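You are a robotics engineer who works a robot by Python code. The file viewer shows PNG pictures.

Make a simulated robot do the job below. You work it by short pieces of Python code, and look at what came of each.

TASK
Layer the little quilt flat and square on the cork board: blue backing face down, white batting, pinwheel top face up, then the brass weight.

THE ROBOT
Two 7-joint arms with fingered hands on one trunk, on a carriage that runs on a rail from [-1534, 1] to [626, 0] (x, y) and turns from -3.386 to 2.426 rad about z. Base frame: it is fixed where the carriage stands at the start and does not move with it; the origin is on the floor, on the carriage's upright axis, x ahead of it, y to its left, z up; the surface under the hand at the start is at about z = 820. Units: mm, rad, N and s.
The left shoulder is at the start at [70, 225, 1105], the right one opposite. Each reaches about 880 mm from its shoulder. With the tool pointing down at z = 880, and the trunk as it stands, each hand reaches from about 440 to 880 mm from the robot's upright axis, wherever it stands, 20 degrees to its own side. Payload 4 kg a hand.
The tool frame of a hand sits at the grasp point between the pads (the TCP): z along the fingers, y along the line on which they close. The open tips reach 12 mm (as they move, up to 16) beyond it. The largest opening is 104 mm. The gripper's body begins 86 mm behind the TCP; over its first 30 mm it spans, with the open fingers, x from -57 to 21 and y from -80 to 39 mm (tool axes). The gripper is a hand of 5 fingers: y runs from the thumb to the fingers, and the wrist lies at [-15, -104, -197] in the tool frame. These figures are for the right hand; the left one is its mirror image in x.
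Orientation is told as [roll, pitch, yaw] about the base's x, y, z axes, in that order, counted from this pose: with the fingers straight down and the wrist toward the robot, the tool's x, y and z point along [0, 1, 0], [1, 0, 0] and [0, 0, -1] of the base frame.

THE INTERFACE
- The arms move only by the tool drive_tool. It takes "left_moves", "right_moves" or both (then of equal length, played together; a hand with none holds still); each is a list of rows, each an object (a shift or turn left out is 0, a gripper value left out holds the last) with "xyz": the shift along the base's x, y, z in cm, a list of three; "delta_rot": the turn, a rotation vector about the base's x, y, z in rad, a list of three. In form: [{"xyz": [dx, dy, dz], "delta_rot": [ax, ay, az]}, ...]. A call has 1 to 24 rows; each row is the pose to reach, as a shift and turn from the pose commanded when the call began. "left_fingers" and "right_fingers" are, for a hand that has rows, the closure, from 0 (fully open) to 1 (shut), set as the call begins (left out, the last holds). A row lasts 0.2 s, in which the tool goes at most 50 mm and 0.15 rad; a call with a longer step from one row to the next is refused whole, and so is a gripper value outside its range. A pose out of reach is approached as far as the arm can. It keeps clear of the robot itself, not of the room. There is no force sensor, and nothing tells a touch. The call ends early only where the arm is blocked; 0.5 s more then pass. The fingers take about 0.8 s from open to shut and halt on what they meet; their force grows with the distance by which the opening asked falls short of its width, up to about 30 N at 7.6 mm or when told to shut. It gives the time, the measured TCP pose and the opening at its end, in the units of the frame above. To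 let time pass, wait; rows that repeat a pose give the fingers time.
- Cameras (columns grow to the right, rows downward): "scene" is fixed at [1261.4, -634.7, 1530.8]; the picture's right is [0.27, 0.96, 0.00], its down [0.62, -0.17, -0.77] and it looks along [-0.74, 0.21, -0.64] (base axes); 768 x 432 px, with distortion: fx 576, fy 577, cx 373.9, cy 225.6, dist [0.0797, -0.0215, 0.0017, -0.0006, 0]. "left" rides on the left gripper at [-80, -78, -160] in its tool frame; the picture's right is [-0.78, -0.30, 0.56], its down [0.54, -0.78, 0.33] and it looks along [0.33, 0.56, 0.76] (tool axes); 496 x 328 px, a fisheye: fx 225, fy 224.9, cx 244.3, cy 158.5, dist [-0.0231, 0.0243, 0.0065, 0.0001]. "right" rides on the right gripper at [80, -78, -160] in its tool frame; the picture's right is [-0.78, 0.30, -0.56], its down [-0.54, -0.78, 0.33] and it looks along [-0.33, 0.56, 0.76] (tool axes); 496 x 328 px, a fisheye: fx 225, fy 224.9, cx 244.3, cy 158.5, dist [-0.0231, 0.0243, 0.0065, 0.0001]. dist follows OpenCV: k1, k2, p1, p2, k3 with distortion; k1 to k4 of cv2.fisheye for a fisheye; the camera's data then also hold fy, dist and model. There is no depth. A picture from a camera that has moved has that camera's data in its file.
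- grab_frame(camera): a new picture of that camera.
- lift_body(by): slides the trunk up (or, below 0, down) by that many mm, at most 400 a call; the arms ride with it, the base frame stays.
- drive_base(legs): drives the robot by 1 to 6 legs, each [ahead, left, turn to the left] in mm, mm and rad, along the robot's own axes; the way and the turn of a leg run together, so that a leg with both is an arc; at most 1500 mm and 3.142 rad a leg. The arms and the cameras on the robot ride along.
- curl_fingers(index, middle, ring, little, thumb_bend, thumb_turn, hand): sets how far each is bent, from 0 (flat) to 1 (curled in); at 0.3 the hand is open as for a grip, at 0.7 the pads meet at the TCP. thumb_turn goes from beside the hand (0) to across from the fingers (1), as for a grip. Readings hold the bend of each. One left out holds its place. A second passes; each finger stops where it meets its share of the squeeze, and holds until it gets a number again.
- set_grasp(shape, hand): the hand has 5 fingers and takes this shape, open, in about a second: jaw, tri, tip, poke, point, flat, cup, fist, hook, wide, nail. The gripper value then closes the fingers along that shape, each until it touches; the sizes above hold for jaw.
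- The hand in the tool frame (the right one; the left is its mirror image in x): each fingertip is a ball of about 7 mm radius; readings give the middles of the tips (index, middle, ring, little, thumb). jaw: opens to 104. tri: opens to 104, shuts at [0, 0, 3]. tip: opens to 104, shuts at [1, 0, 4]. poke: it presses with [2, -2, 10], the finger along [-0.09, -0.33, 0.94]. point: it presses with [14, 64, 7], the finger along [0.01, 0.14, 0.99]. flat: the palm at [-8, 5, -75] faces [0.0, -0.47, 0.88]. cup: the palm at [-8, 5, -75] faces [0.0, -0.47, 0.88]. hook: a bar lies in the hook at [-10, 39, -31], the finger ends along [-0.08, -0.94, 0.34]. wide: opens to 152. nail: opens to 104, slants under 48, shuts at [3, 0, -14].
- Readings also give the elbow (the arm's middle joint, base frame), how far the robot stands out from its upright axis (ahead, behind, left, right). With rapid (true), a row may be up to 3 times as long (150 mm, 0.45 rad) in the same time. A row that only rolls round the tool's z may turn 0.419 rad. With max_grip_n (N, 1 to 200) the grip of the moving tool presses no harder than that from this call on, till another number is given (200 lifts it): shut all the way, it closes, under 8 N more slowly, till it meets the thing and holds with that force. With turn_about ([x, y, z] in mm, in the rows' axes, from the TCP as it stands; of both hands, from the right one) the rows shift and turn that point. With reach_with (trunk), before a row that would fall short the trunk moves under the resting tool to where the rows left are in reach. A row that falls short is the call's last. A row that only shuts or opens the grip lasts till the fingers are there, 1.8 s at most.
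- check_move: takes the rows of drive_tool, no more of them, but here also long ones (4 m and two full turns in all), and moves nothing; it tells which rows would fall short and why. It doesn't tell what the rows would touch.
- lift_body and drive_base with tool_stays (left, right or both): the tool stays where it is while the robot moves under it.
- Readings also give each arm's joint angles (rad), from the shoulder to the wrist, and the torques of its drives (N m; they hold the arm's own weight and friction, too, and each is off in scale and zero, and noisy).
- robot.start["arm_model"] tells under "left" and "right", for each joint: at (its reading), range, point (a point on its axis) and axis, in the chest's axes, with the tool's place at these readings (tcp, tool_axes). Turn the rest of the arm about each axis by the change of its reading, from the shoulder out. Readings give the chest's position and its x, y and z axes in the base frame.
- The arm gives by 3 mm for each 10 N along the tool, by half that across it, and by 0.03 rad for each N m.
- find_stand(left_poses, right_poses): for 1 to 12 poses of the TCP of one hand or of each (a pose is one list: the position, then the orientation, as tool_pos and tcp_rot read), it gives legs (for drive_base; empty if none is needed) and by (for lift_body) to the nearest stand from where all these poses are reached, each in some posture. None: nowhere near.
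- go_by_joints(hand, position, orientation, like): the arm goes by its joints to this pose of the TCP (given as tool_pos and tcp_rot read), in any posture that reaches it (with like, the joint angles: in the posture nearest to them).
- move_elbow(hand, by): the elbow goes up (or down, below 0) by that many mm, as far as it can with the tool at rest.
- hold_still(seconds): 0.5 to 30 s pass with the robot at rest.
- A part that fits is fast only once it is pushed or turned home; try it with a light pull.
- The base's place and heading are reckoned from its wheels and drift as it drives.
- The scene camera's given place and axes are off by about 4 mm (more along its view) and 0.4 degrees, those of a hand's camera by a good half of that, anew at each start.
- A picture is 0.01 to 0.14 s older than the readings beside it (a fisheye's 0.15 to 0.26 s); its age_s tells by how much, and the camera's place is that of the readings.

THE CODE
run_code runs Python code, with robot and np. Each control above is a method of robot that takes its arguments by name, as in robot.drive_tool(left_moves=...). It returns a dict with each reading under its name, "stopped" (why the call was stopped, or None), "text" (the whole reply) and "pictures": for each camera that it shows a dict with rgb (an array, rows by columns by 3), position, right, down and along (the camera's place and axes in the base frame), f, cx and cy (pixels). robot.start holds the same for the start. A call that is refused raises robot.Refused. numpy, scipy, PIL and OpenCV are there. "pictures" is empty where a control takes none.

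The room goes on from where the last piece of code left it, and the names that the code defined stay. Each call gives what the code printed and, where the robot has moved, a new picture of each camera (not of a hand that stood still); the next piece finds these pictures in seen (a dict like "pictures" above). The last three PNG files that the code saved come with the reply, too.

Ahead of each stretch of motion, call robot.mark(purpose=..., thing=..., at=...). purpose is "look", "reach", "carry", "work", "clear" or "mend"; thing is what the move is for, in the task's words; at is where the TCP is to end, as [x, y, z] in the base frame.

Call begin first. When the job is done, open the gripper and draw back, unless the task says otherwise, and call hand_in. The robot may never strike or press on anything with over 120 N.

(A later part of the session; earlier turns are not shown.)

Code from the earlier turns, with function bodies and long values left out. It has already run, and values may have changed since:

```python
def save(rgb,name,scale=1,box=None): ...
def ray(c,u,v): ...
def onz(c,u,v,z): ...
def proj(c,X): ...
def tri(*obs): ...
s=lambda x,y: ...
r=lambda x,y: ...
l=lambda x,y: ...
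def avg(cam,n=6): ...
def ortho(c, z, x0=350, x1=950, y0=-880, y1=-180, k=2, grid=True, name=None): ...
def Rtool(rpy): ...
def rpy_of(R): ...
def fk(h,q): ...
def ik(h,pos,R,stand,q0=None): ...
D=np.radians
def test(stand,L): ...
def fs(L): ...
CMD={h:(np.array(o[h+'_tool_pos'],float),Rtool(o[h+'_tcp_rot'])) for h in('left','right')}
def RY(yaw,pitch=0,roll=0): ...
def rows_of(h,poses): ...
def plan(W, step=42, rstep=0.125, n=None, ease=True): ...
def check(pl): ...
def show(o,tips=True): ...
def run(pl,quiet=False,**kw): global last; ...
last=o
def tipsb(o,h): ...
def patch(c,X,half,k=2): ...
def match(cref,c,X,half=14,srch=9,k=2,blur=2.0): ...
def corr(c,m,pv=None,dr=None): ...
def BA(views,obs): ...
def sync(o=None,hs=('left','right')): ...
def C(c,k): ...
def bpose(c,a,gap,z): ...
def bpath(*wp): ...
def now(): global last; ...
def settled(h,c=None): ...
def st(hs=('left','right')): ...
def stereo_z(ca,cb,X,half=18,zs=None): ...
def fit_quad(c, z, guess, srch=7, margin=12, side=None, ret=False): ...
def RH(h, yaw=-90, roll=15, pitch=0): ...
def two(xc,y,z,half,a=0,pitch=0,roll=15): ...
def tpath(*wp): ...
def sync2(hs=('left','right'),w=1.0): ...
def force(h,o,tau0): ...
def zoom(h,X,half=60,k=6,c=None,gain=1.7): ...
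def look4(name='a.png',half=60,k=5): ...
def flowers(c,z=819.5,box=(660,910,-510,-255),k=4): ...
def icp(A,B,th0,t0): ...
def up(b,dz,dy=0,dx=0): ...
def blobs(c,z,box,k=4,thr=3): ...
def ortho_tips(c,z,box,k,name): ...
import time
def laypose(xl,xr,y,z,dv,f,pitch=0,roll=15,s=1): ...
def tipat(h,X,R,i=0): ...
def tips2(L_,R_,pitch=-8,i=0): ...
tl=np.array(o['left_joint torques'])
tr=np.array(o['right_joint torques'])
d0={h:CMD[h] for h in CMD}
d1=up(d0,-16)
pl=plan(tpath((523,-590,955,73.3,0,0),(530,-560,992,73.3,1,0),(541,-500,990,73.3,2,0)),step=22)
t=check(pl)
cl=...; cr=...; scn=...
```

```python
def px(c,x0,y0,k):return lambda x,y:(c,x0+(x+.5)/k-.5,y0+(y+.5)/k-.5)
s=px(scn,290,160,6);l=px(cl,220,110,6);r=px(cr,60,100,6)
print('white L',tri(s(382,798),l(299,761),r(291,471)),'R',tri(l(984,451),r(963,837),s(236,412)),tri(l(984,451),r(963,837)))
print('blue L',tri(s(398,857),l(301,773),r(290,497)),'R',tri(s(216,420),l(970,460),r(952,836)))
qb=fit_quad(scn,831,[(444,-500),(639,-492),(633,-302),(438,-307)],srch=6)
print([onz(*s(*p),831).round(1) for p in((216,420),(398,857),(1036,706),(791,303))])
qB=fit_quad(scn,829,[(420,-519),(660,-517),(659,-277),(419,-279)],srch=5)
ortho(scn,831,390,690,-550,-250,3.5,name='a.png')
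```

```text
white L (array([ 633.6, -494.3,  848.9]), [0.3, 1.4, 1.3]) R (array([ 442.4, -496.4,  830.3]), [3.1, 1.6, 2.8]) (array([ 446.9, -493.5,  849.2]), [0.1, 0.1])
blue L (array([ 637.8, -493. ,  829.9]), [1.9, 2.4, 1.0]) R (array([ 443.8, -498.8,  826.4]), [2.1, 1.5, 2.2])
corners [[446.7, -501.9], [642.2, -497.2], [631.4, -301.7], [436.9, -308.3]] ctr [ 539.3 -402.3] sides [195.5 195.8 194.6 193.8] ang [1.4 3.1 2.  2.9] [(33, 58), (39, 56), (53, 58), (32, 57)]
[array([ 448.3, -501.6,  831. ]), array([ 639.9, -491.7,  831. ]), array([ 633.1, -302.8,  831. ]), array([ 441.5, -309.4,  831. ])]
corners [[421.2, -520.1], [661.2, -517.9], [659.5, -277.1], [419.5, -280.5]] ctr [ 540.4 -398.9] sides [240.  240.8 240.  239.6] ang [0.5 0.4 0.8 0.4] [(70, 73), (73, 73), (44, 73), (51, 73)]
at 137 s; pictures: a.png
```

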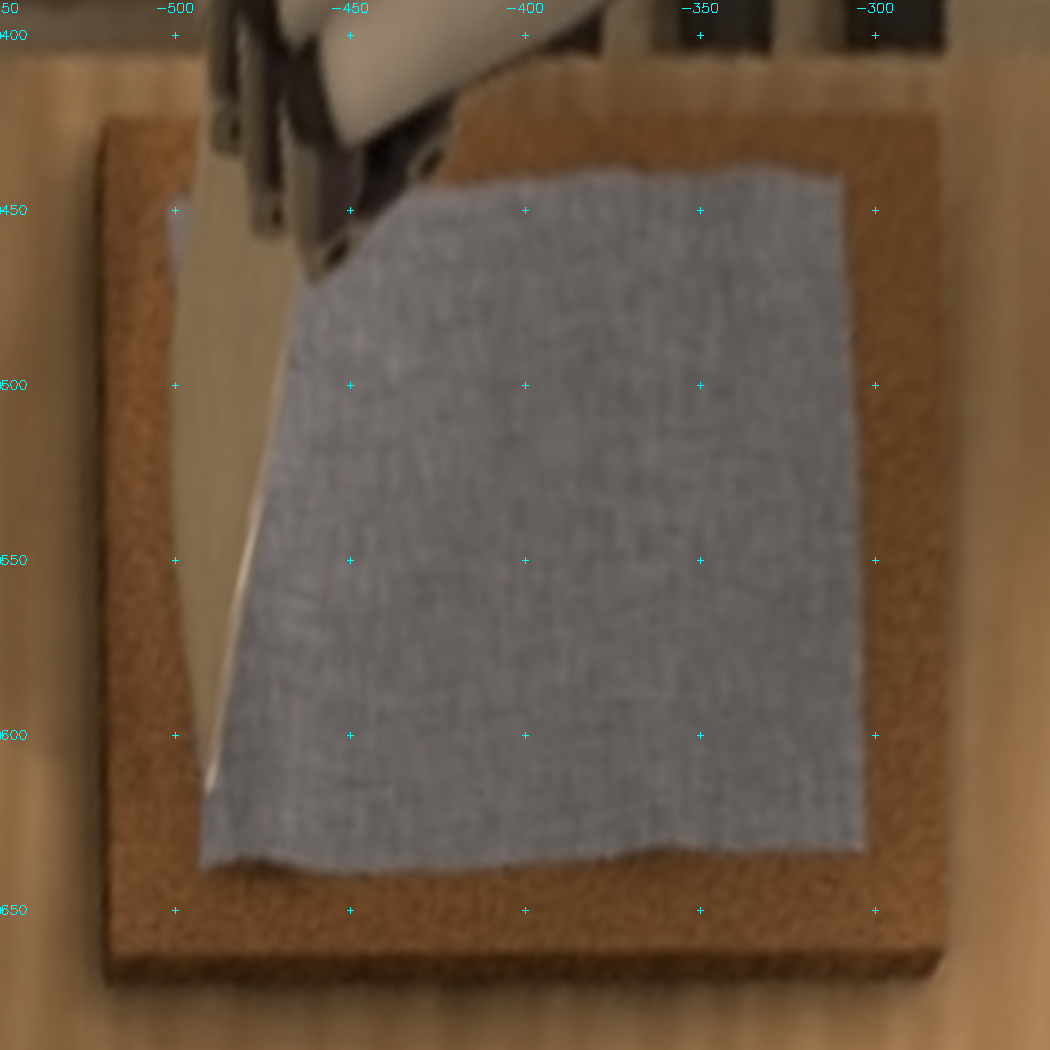

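```python
def lay2(y,z,pitch,half=73.3,a=2.2,x0=544.3,y0=-500):
    return two(x0-(y-y0)*np.tan(D(a)),y,z,half,a,pitch)
wp=[lay2(-499,976,0),lay2(-470,962,-1),lay2(-442,935,-3),lay2(-411,904,-6),lay2(-384,880,-9),lay2(-370,870,-10)]
pl=plan(tpath(*wp),step=15);t=check(pl);print(len(pl['left']),t.split('\n')[0])
if t.startswith('every'):
    o=run(pl);time.sleep(.5);st()
    cl=C(avg('left',3),'left');cr=C(avg('right',3),'right');scn=C(avg('scene',3),'scene')
    ortho(scn,834,390,690,-550,-250,3.5,name='a.png');ortho(cl,834,390,690,-550,-250,3.5,name='b.png');ortho(cr,834,390,690,-550,-250,3.5,name='c.png')
```

```text
15 every row is in reach
t 144.2 stopped None chest [618.6, 0.2, 1286.0]
left [ 613.9 -367.   871.6] err [1.3 0.2 1.6] rpy [-15.   10.2 -87.4] w 8.6 elb [995.7, -276.3, 1069.5] q [ 0.8   0.48 -1.55  2.11  0.33 -1.43  1.74]
   tool idx [-0.9  8.5  2.9] th [ 0.2 -7.   1.5]  base idx [ 612.6 -375.   867.6] th [ 613.4 -359.9  871.4]
right [ 466.2 -371.4  870. ] err [0.1 1.4 0. ] rpy [ 15.1  10.  -87.9] w 6.2 elb [123.3, -137.1, 1087.1] q [ 0.14  0.97 -0.8   2.29  0.43 -1.14  1.2 ]
   tool idx [2.4 8.6 2.6] th [-0.2 -8.5  2.4]  base idx [ 469.5 -379.4  866.7] th [ 466.3 -362.6  869.1]
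left settled [ 613.  -367.2  871.9] err [ 0.4 -0.1  1.9] [-15.1  10.2 -87.4]
right settled [ 467.2 -372.1  871.3] err [1.2 0.7 1.3] [ 15.1  10.1 -87.9]
at 146 s; pictures: scene, right, left, a.png, b.png, c.png
```

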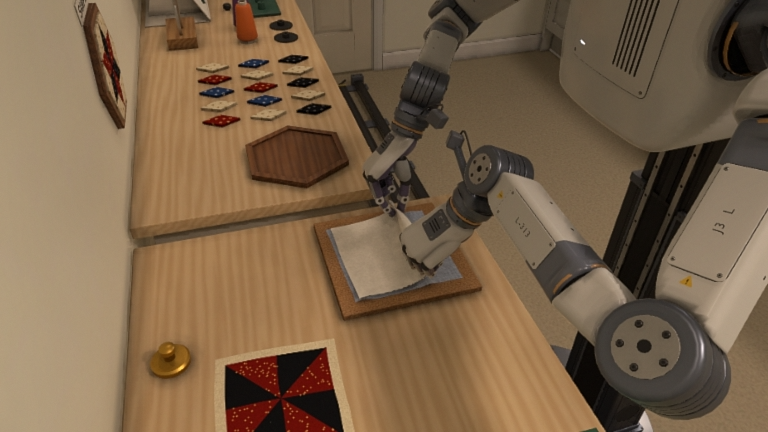

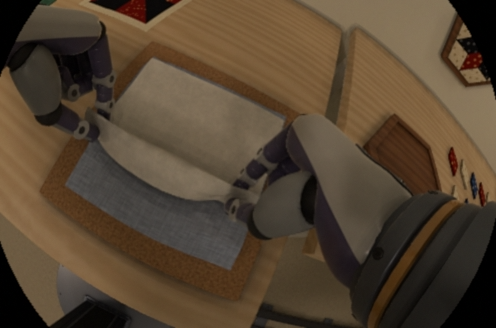

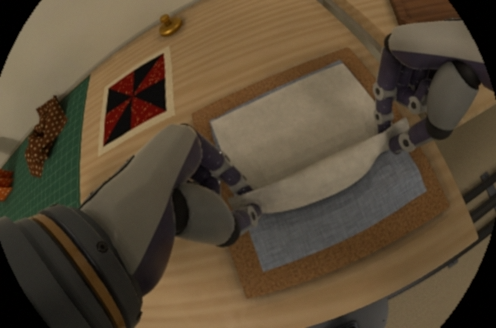

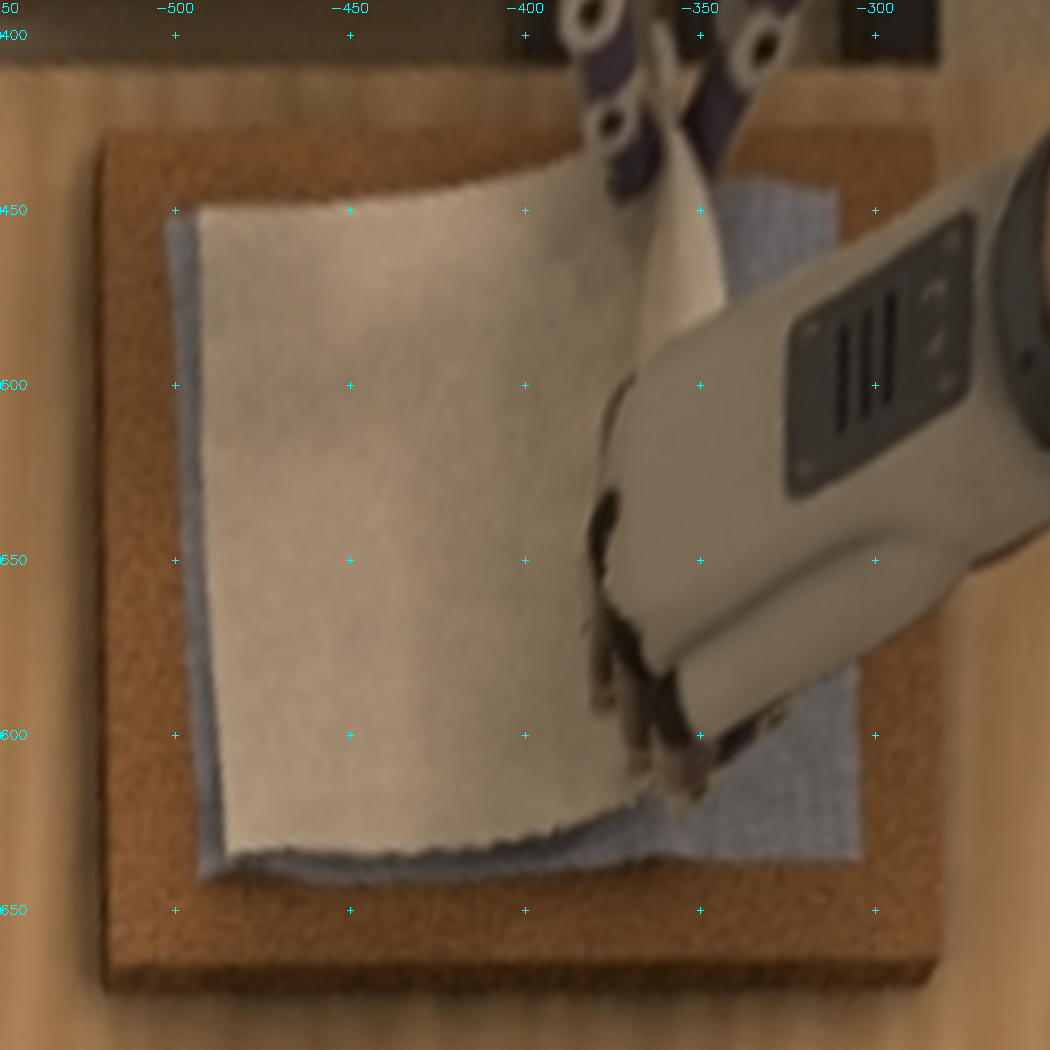

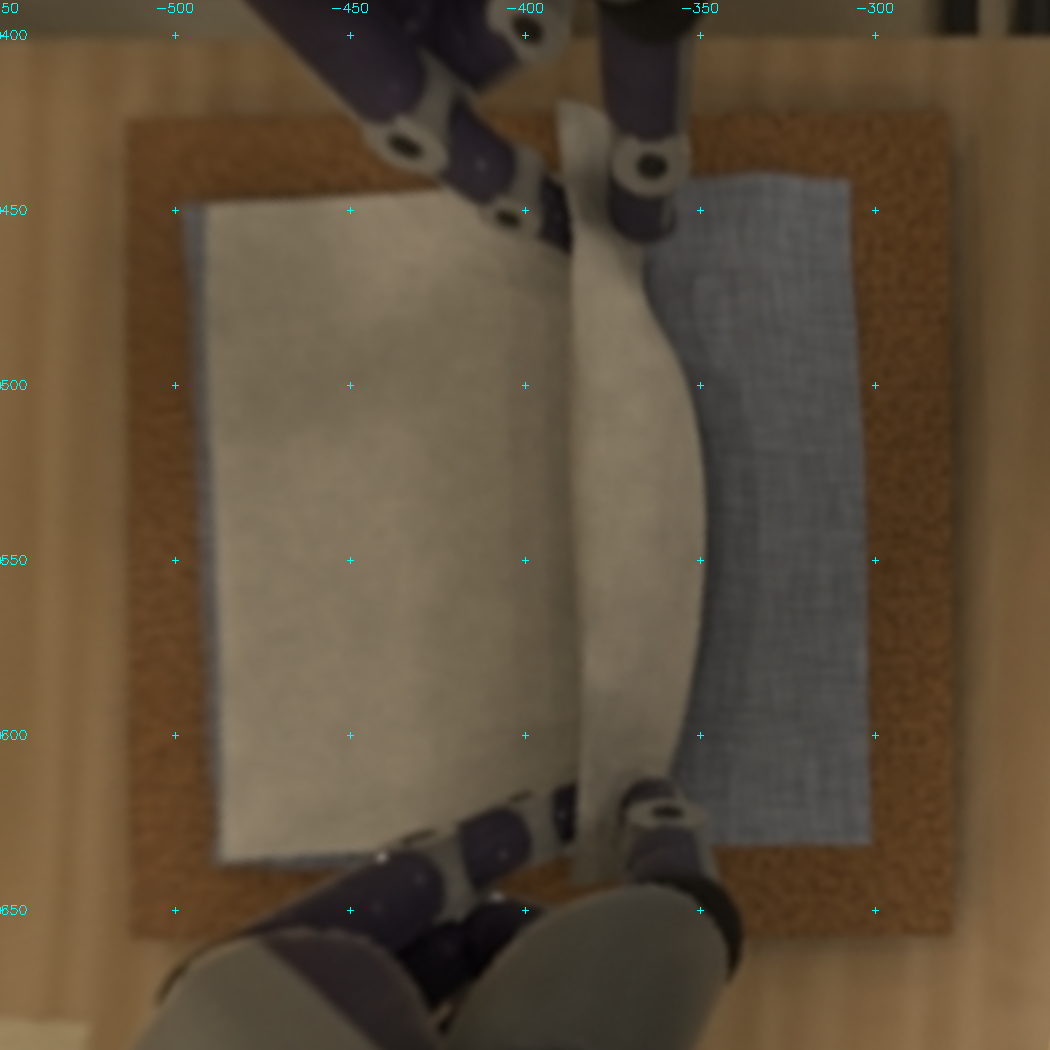

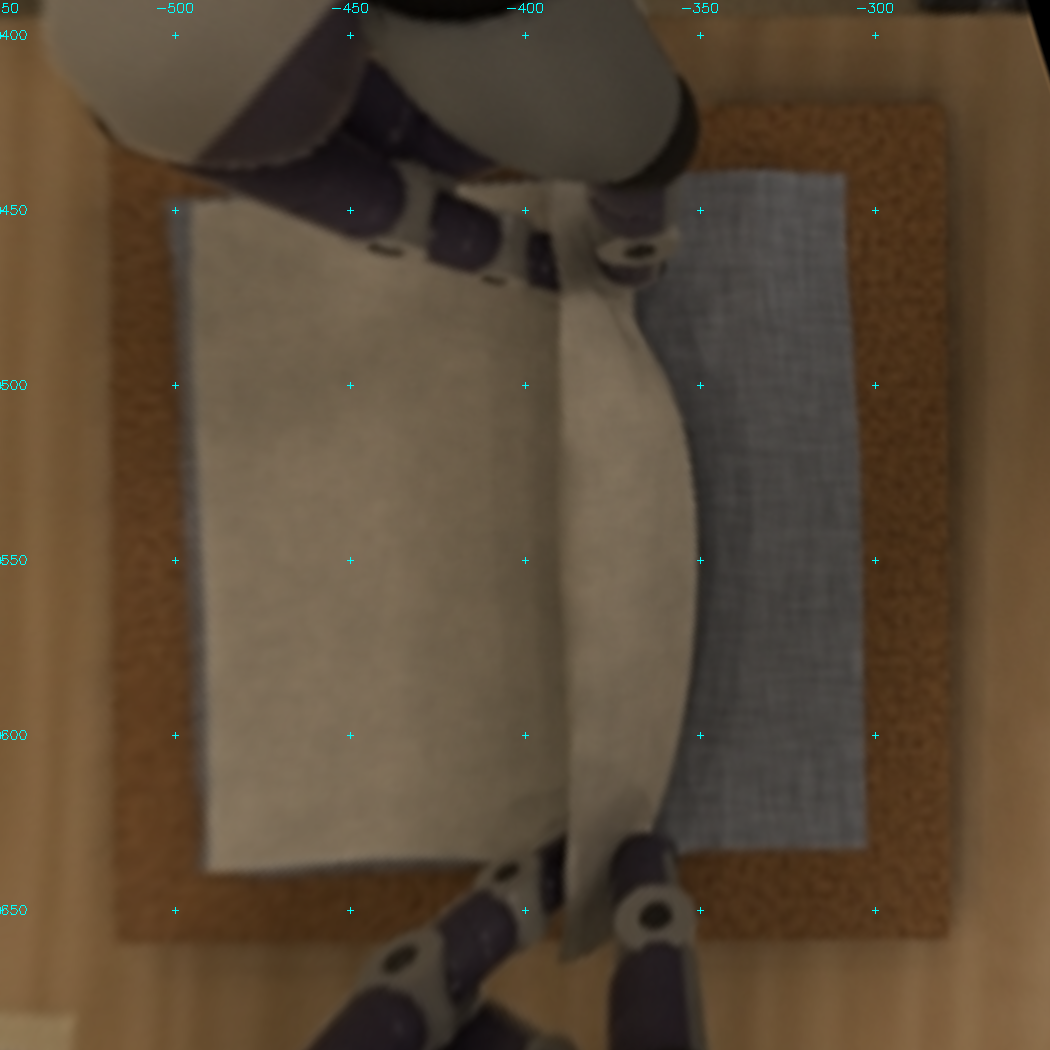

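```python
e2={h:CMD[h] for h in CMD}
robot.mark(purpose='clear',thing='white batting',at=[613,-360,888])
o=run(tpath(e2,up(e2,3,2),up(e2,11,5),up(e2,18,7)),left_fingers=.56,right_fingers=.56);time.sleep(.5)
cl=C(avg('left',3),'left');cr=C(avg('right',3),'right');scn=C(avg('scene',3),'scene')
save((scn['rgb'][180:320,310:490]*1.2).clip(0,255),'a.png',7);ortho(cl,834,390,690,-550,-250,3.5,name='b.png');ortho(cr,834,390,690,-550,-250,3.5,name='c.png')
```

```text
t 147.7 stopped None chest [618.7, -0.0, 1286.0]
left [ 614.7 -361.8  888.2] err [ 2.1 -1.6  0.2] rpy [-15.   10.1 -87.4] w 46.7 elb [995.6, -282.2, 1075.9] q [ 0.83  0.48 -1.55  2.17  0.35 -1.48  1.75]
   tool idx [-0.4 29.8  4.3] th [  0.  -29.8   2.8]  base idx [ 614.5 -390.5  879. ] th [ 612.6 -332.   890.8]
right [ 467.1 -363.2  889.1] err [1.  2.6 1.1] rpy [ 15.1  10.1 -87.8] w 44.6 elb [122.2, -134.3, 1093.4] q [ 0.14  1.   -0.78  2.35  0.44 -1.18  1.22]
   tool idx [-0.4 30.1  4.7] th [  0.  -31.2   2.9]  base idx [ 469.  -392.   879.2] th [ 466.7 -332.   891.8]
at 148 s; pictures: scene, right, left, a.png, b.png, c.png
```

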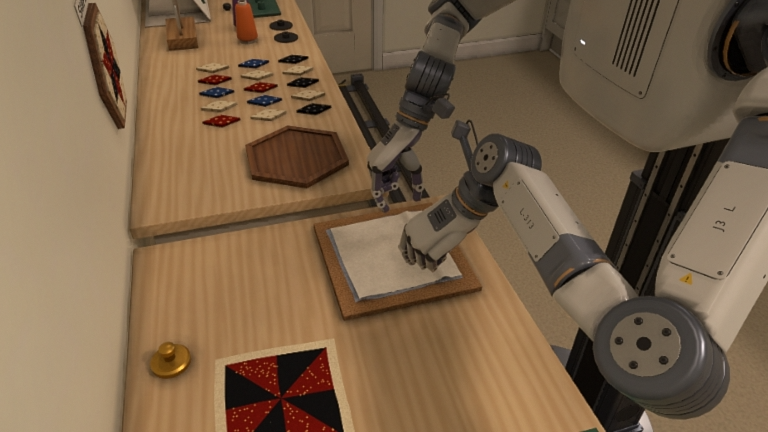

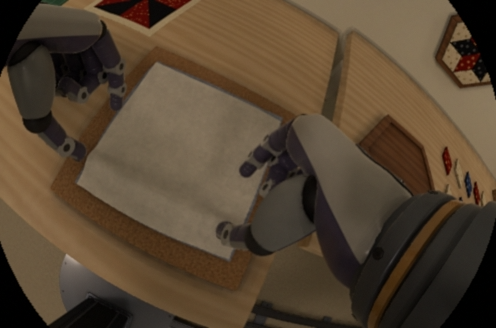

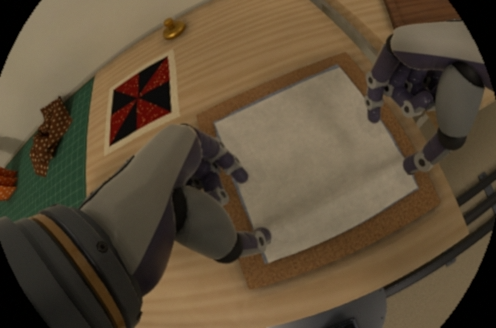

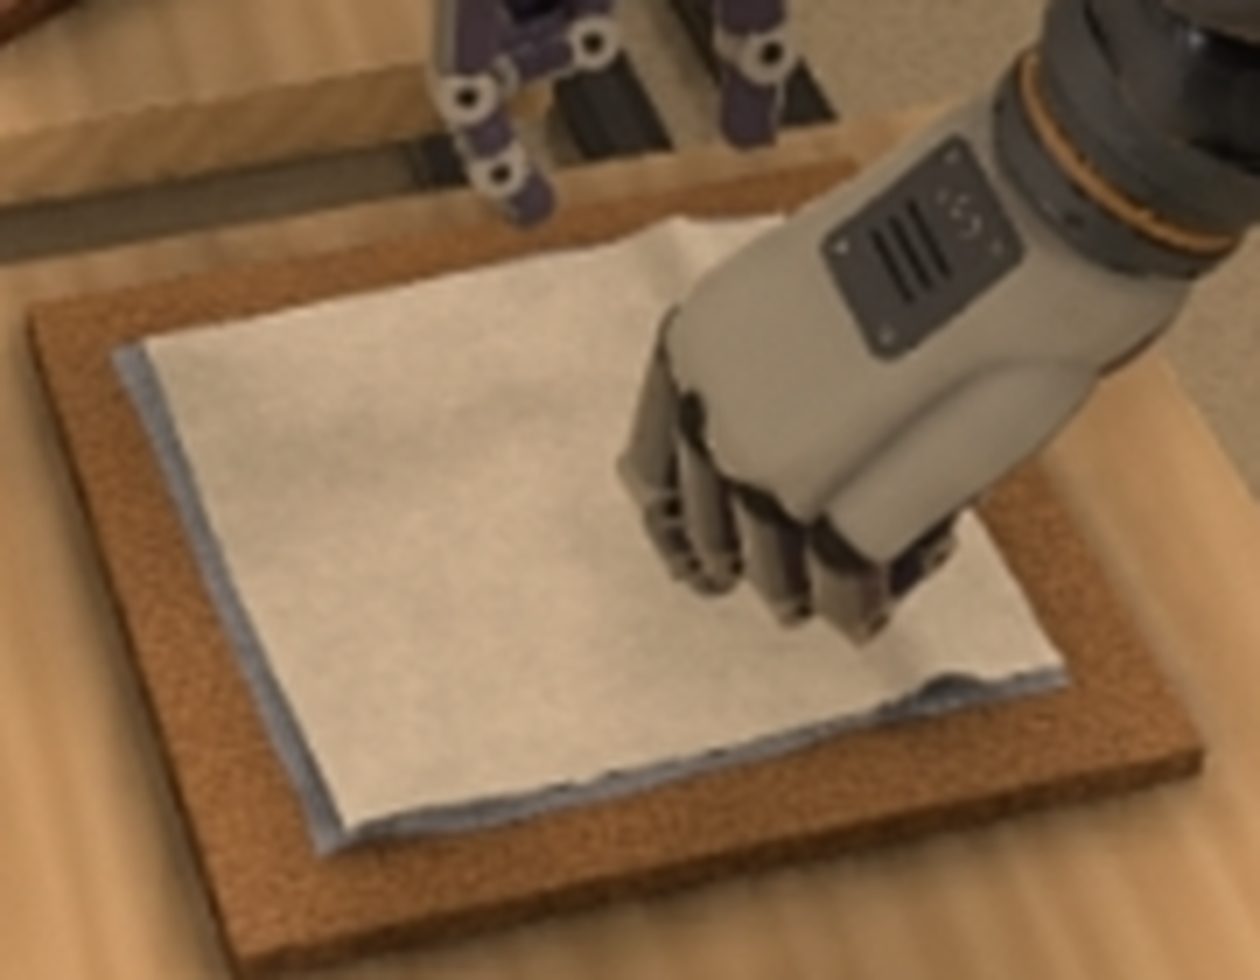

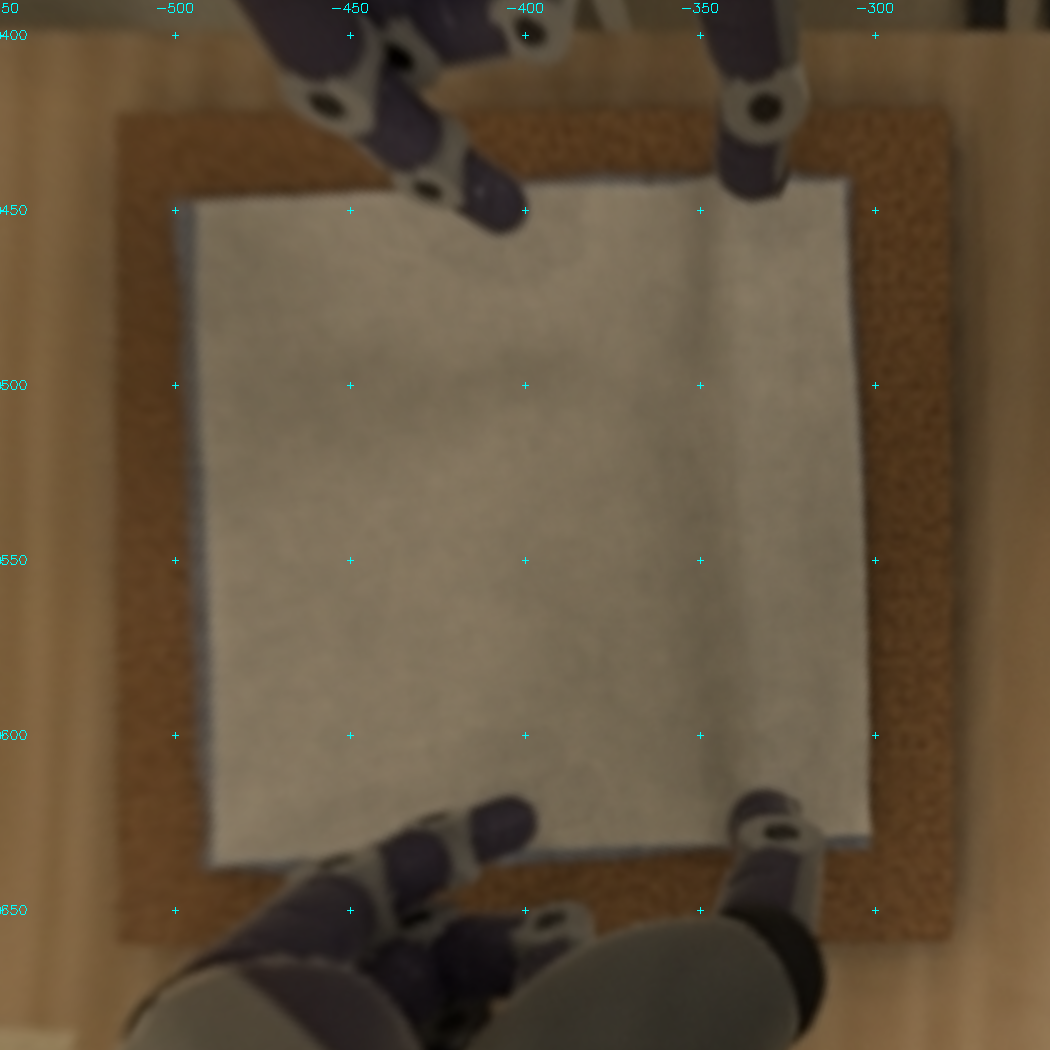

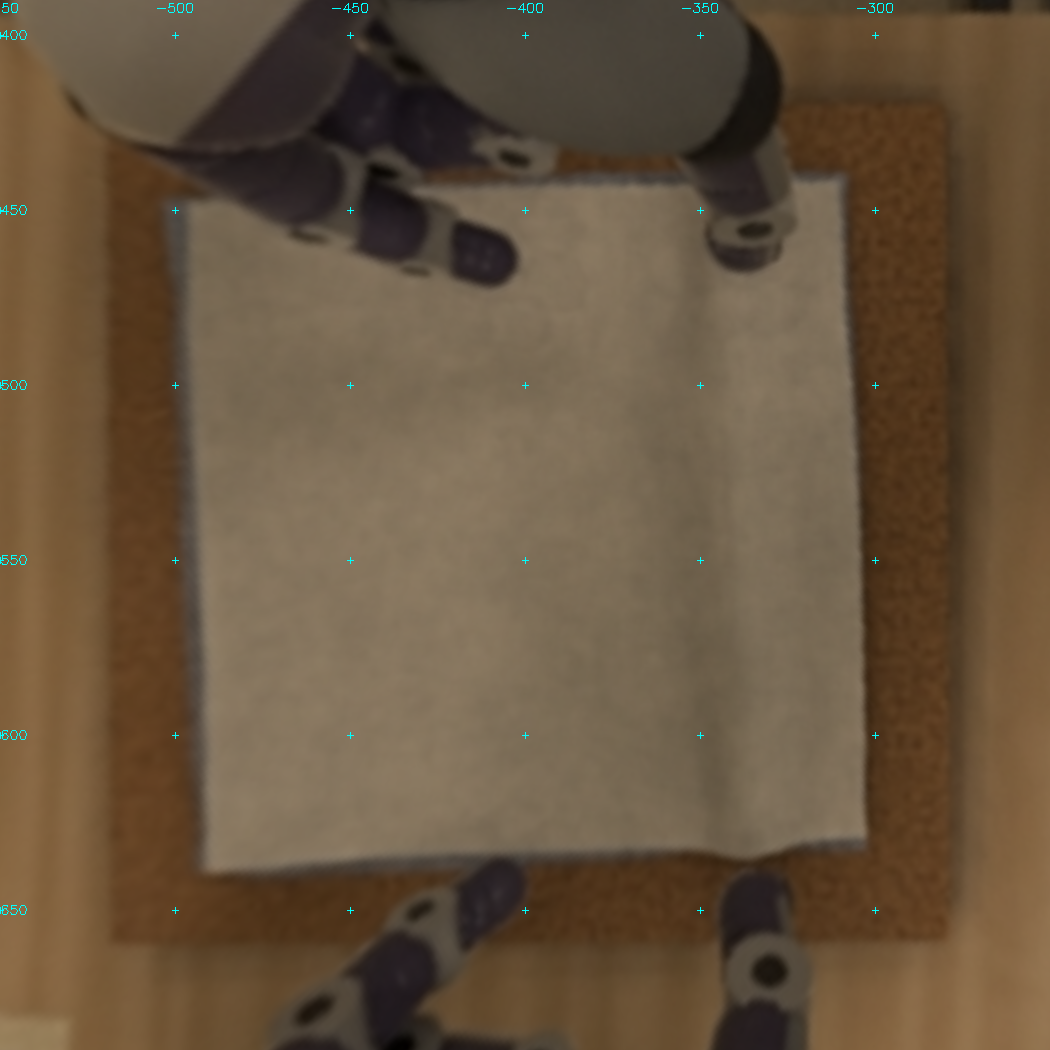

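```python
robot.mark(purpose='reach',thing='pinwheel top',at=[850,-581,831])
pl=plan(tpath((660,-470,890,72.5,-.5,-5),(772,-570,862,71,-3,-1),(779,-577,844,71,-3,-.8)),step=30);t=check(pl);print(len(pl['left']),t.split('\n')[0])
if t.startswith('every'):
    o=run(pl);time.sleep(.5);st()
    tl=np.array(o['left_joint torques']);tr=np.array(o['right_joint torques'])
    cl=C(avg('left',4),'left');cr=C(avg('right',4),'right');scn=C(avg('scene',3),'scene')
    ortho_tips(cl,820.5,(660,900,-660,-510),4.5,'a.png');ortho_tips(cr,820.5,(660,900,-660,-510),4.5,'b.png');ortho(scn,834,390,690,-550,-250,3.5,name='c.png')
```

```text
14 every row is in reach
t 151.0 stopped None chest [618.8, 0.1, 1286.1]
left [ 851.5 -580.9  843.8] err [ 1.6 -0.2 -0.2] rpy [-15.3   1.3 -92.9] w 46.7 elb [1099.0, -247.2, 1153.9] q [ 0.99  0.86 -1.5   1.55  0.83 -0.58  0.98]
   tool idx [-0.4 29.8  4.3] th [  0.  -29.8   2.8]  base idx [ 848.5 -610.5  839.1] th [ 852.3 -551.   841.8]
right [ 708.3 -572.   842.5] err [ 0.2  1.3 -1.5] rpy [ 15.1   1.1 -93. ] w 44.6 elb [387.3, -285.4, 1014.2] q [ 0.61  0.11 -1.    1.42  0.11 -1.17  1.21]
   tool idx [-0.4 30.1  4.7] th [  0.  -31.2   2.9]  base idx [ 707.6 -602.   837.3] th [ 710.7 -540.8  840.3]
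left settled [ 850.9 -580.8  845.2] err [ 1.  -0.1  1.2] [-15.4   1.2 -92.9]
right settled [ 709.4 -571.5  843.5] err [ 1.3  1.8 -0.5] [ 15.1   1.1 -93.1]
at 151 s; pictures: scene, right, left, a.png, b.png, c.png
```

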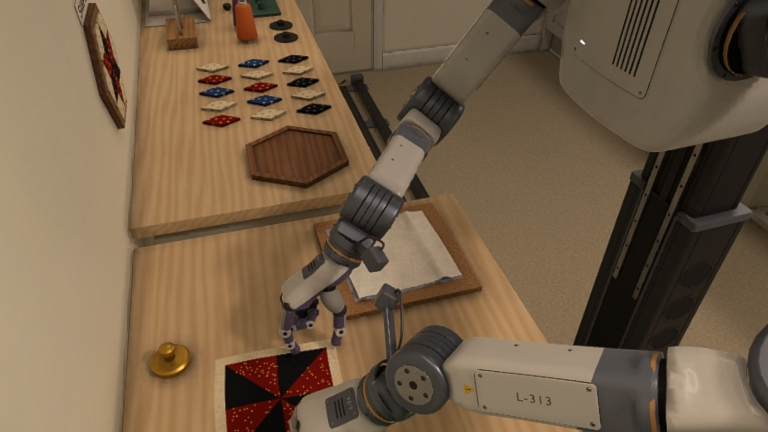

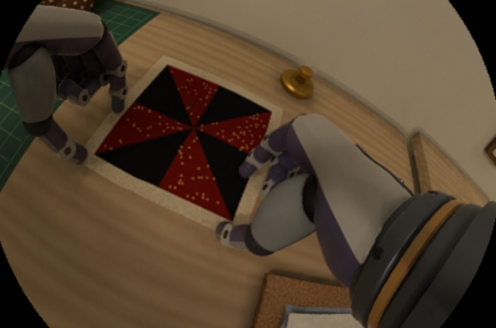

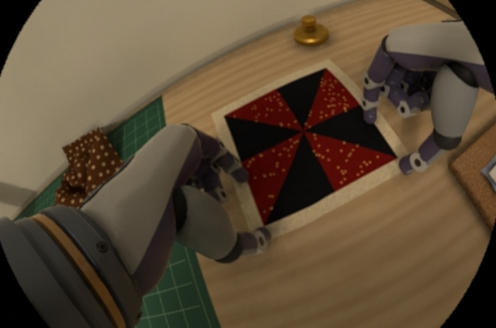

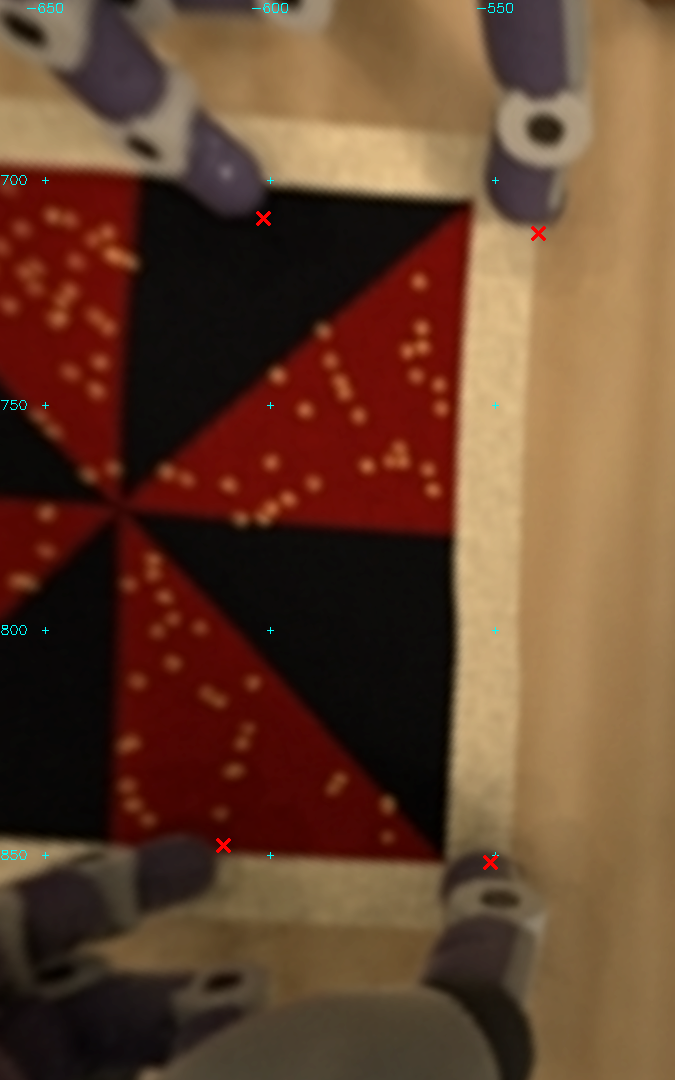

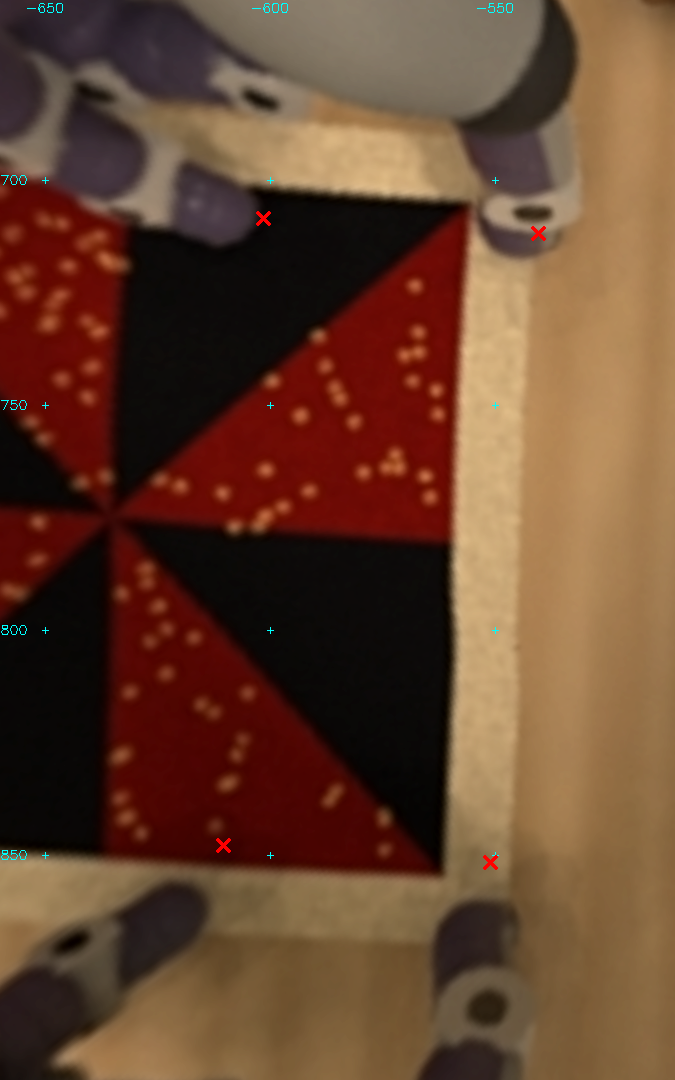

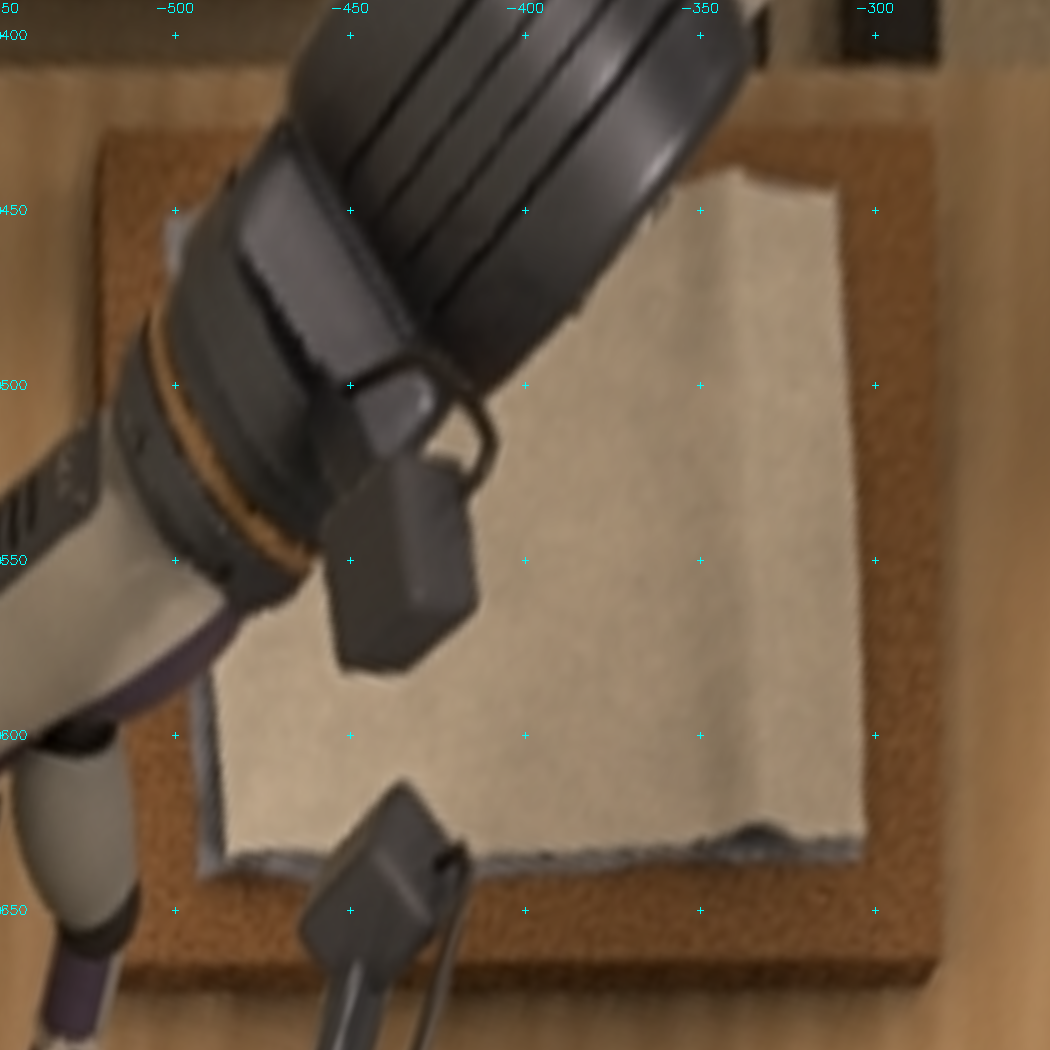

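```python
d0={'left':(CMD['left'][0]+[-2.5,3,0],RH('left',-93,15,-.4)),'right':(CMD['right'][0]+[-2.5,-2,.8],RH('right',-93,15,-.4))}
d1=up(d0,-16)
o=run(tpath(up(d0,-6),up(d0,-13),d1));print(force('left',last,tl),force('right',last,tr))
o=run(tpath(d1,d1),left_fingers=.74,right_fingers=.74,max_grip_n=15);print(force('left',last,tl),force('right',last,tr))
cl,cr=look4('c.png',half=60,k=5)
```

```text
t 152.2 stopped None chest [617.1, 2.0, 1286.8]
left [ 849.2 -578.1  832.5] err [ 1.8 -0.4  4.5] rpy [-15.2   0.5 -93. ] w 46.9 elb [1096.8, -247.9, 1150.6] q [ 0.97  0.85 -1.52  1.53  0.77 -0.55  1.03]
   tool idx [-0.4 29.8  4.3] th [  0.  -29.8   2.8]  base idx [ 846.1 -607.7  828.2] th [ 850.  -548.3  830.1]
right [ 704.4 -576.8  833.2] err [-1.2 -1.5  4.4] rpy [ 15.1   0.3 -93.2] w 44.7 elb [383.4, -284.7, 1014.2] q [ 0.61  0.12 -1.02  1.39  0.1  -1.13  1.23]
   tool idx [-0.4 30.1  4.7] th [ -1.  -29.8   2.5]  base idx [ 703.6 -606.9  828.4] th [ 705.7 -547.   830.7]
(array([ 1., -1.,  4.]), array([ 1.2,  0. , -0.7, -0.1,  0. ,  0.1, -0.1])) (array([-0.4, -1.7,  4.4]), array([ 0.7,  0. ,  0.2, -0.3,  0.2, -0. , -0. ]))
t 153.1 stopped None chest [617.2, 2.5, 1286.6]
left [ 847.6 -576.1  832.7] err [0.2 1.6 4.7] rpy [-15.2   0.6 -93. ] w 32.5 elb [1096.8, -247.9, 1150.6] q [ 0.97  0.85 -1.52  1.54  0.78 -0.55  1.03]
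   tool idx [-1.1 17.5  3. ] th [  0.2 -25.3   2.6]  base idx [ 844.8 -593.5  829.9] th [ 848.4 -550.8  830.4]
right [ 704.7 -575.3  832.6] err [-0.9 -0.   3.8] rpy [ 15.1   0.3 -93.2] w 29.1 elb [383.4, -284.7, 1014.2] q [ 0.61  0.12 -1.02  1.39  0.1  -1.13  1.23]
   tool idx [ 0.8 17.8  3.4] th [  1.1 -20.8   2.9]  base idx [ 705.4 -593.1  829.4] th [ 707.7 -554.6  830.2]
(array([0.8, 2.5, 4.9]), array([ 0.6,  0.2, -0.5, -0. ,  0. ,  0.1, -0.1])) (array([-0.8,  1.4,  4.6]), array([ 0.6, -0.6,  0.2, -0.4,  0.1, -0.1, -0.1]))
at 154 s; pictures: scene, right, left, c.png
```

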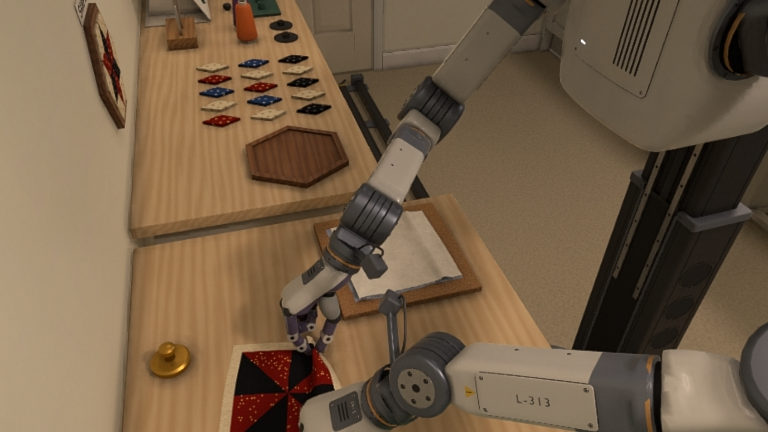

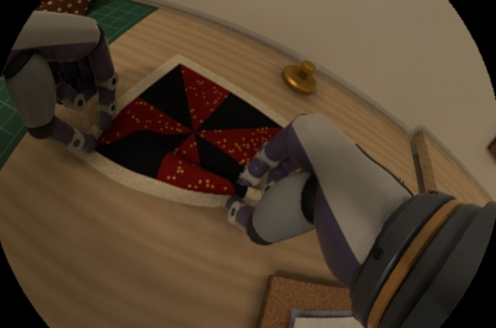

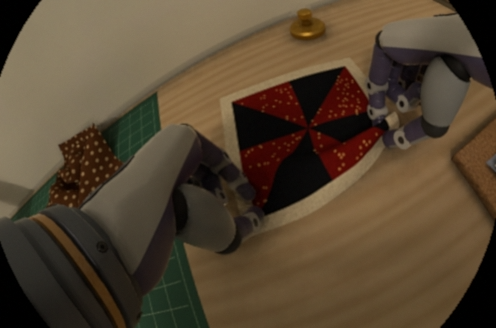

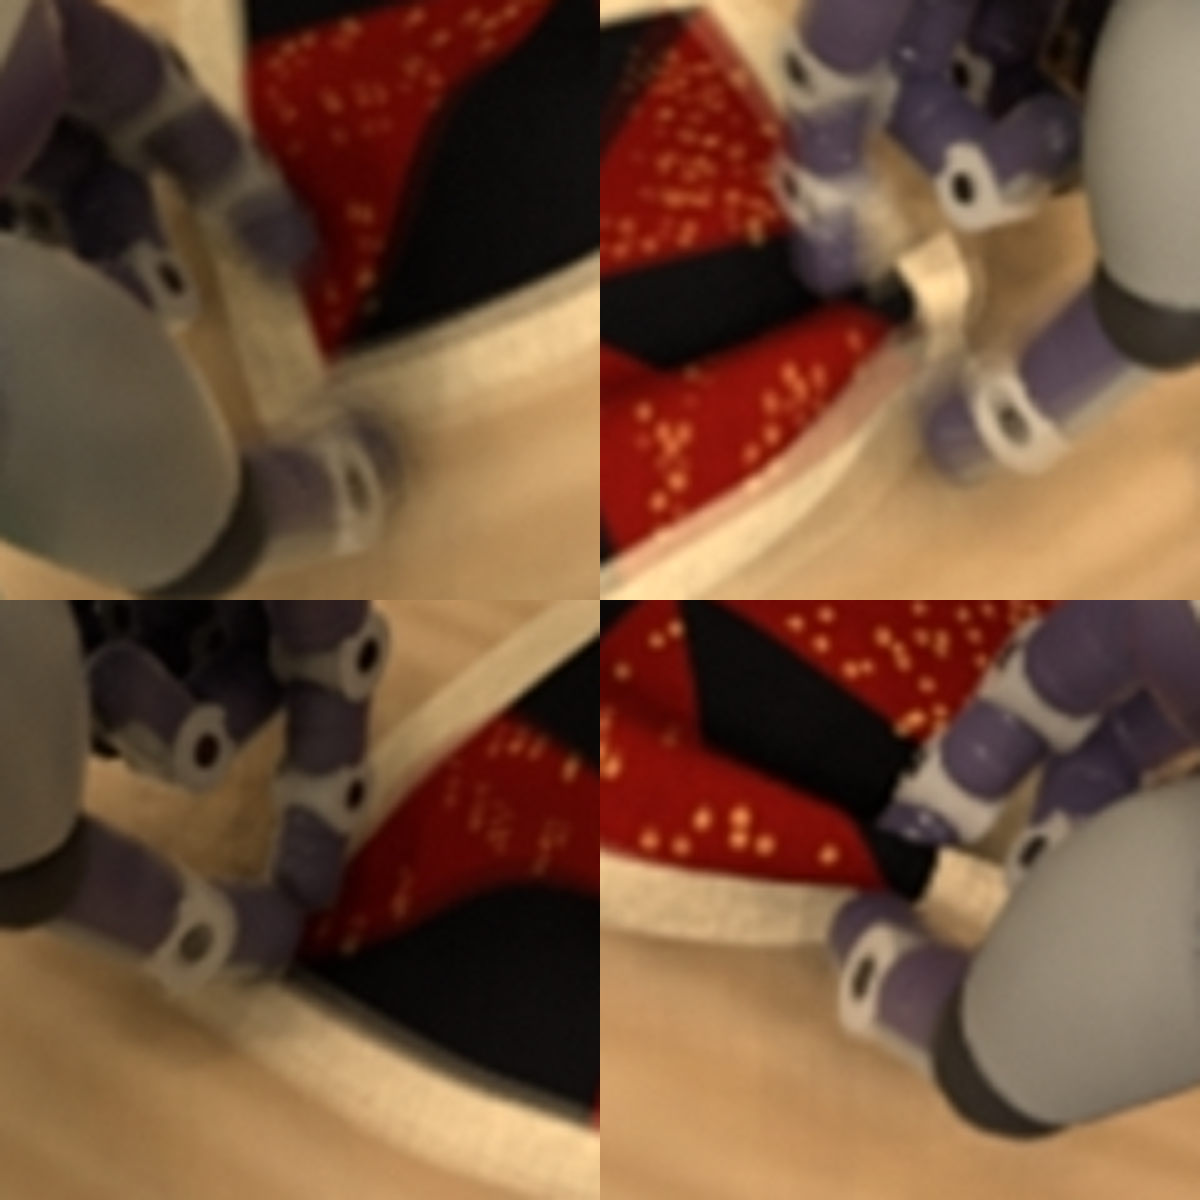

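```python
time.sleep(1.0)
cl,cr=look4('c.png',half=60,k=5)
ortho(cl,820.5,660,900,-720,-500,4.5,name='a.png');ortho(cr,820.5,660,900,-720,-500,4.5,name='b.png');st()
```

```text
left settled [ 847.1 -576.9  832.8] err [-0.3  0.8  4.8] [-15.3   0.4 -93. ]
right settled [ 706.6 -575.2  829.4] err [1.  0.1 0.6] [ 15.    0.5 -93.3]
at 154 s; pictures: c.png, a.png, b.png
```

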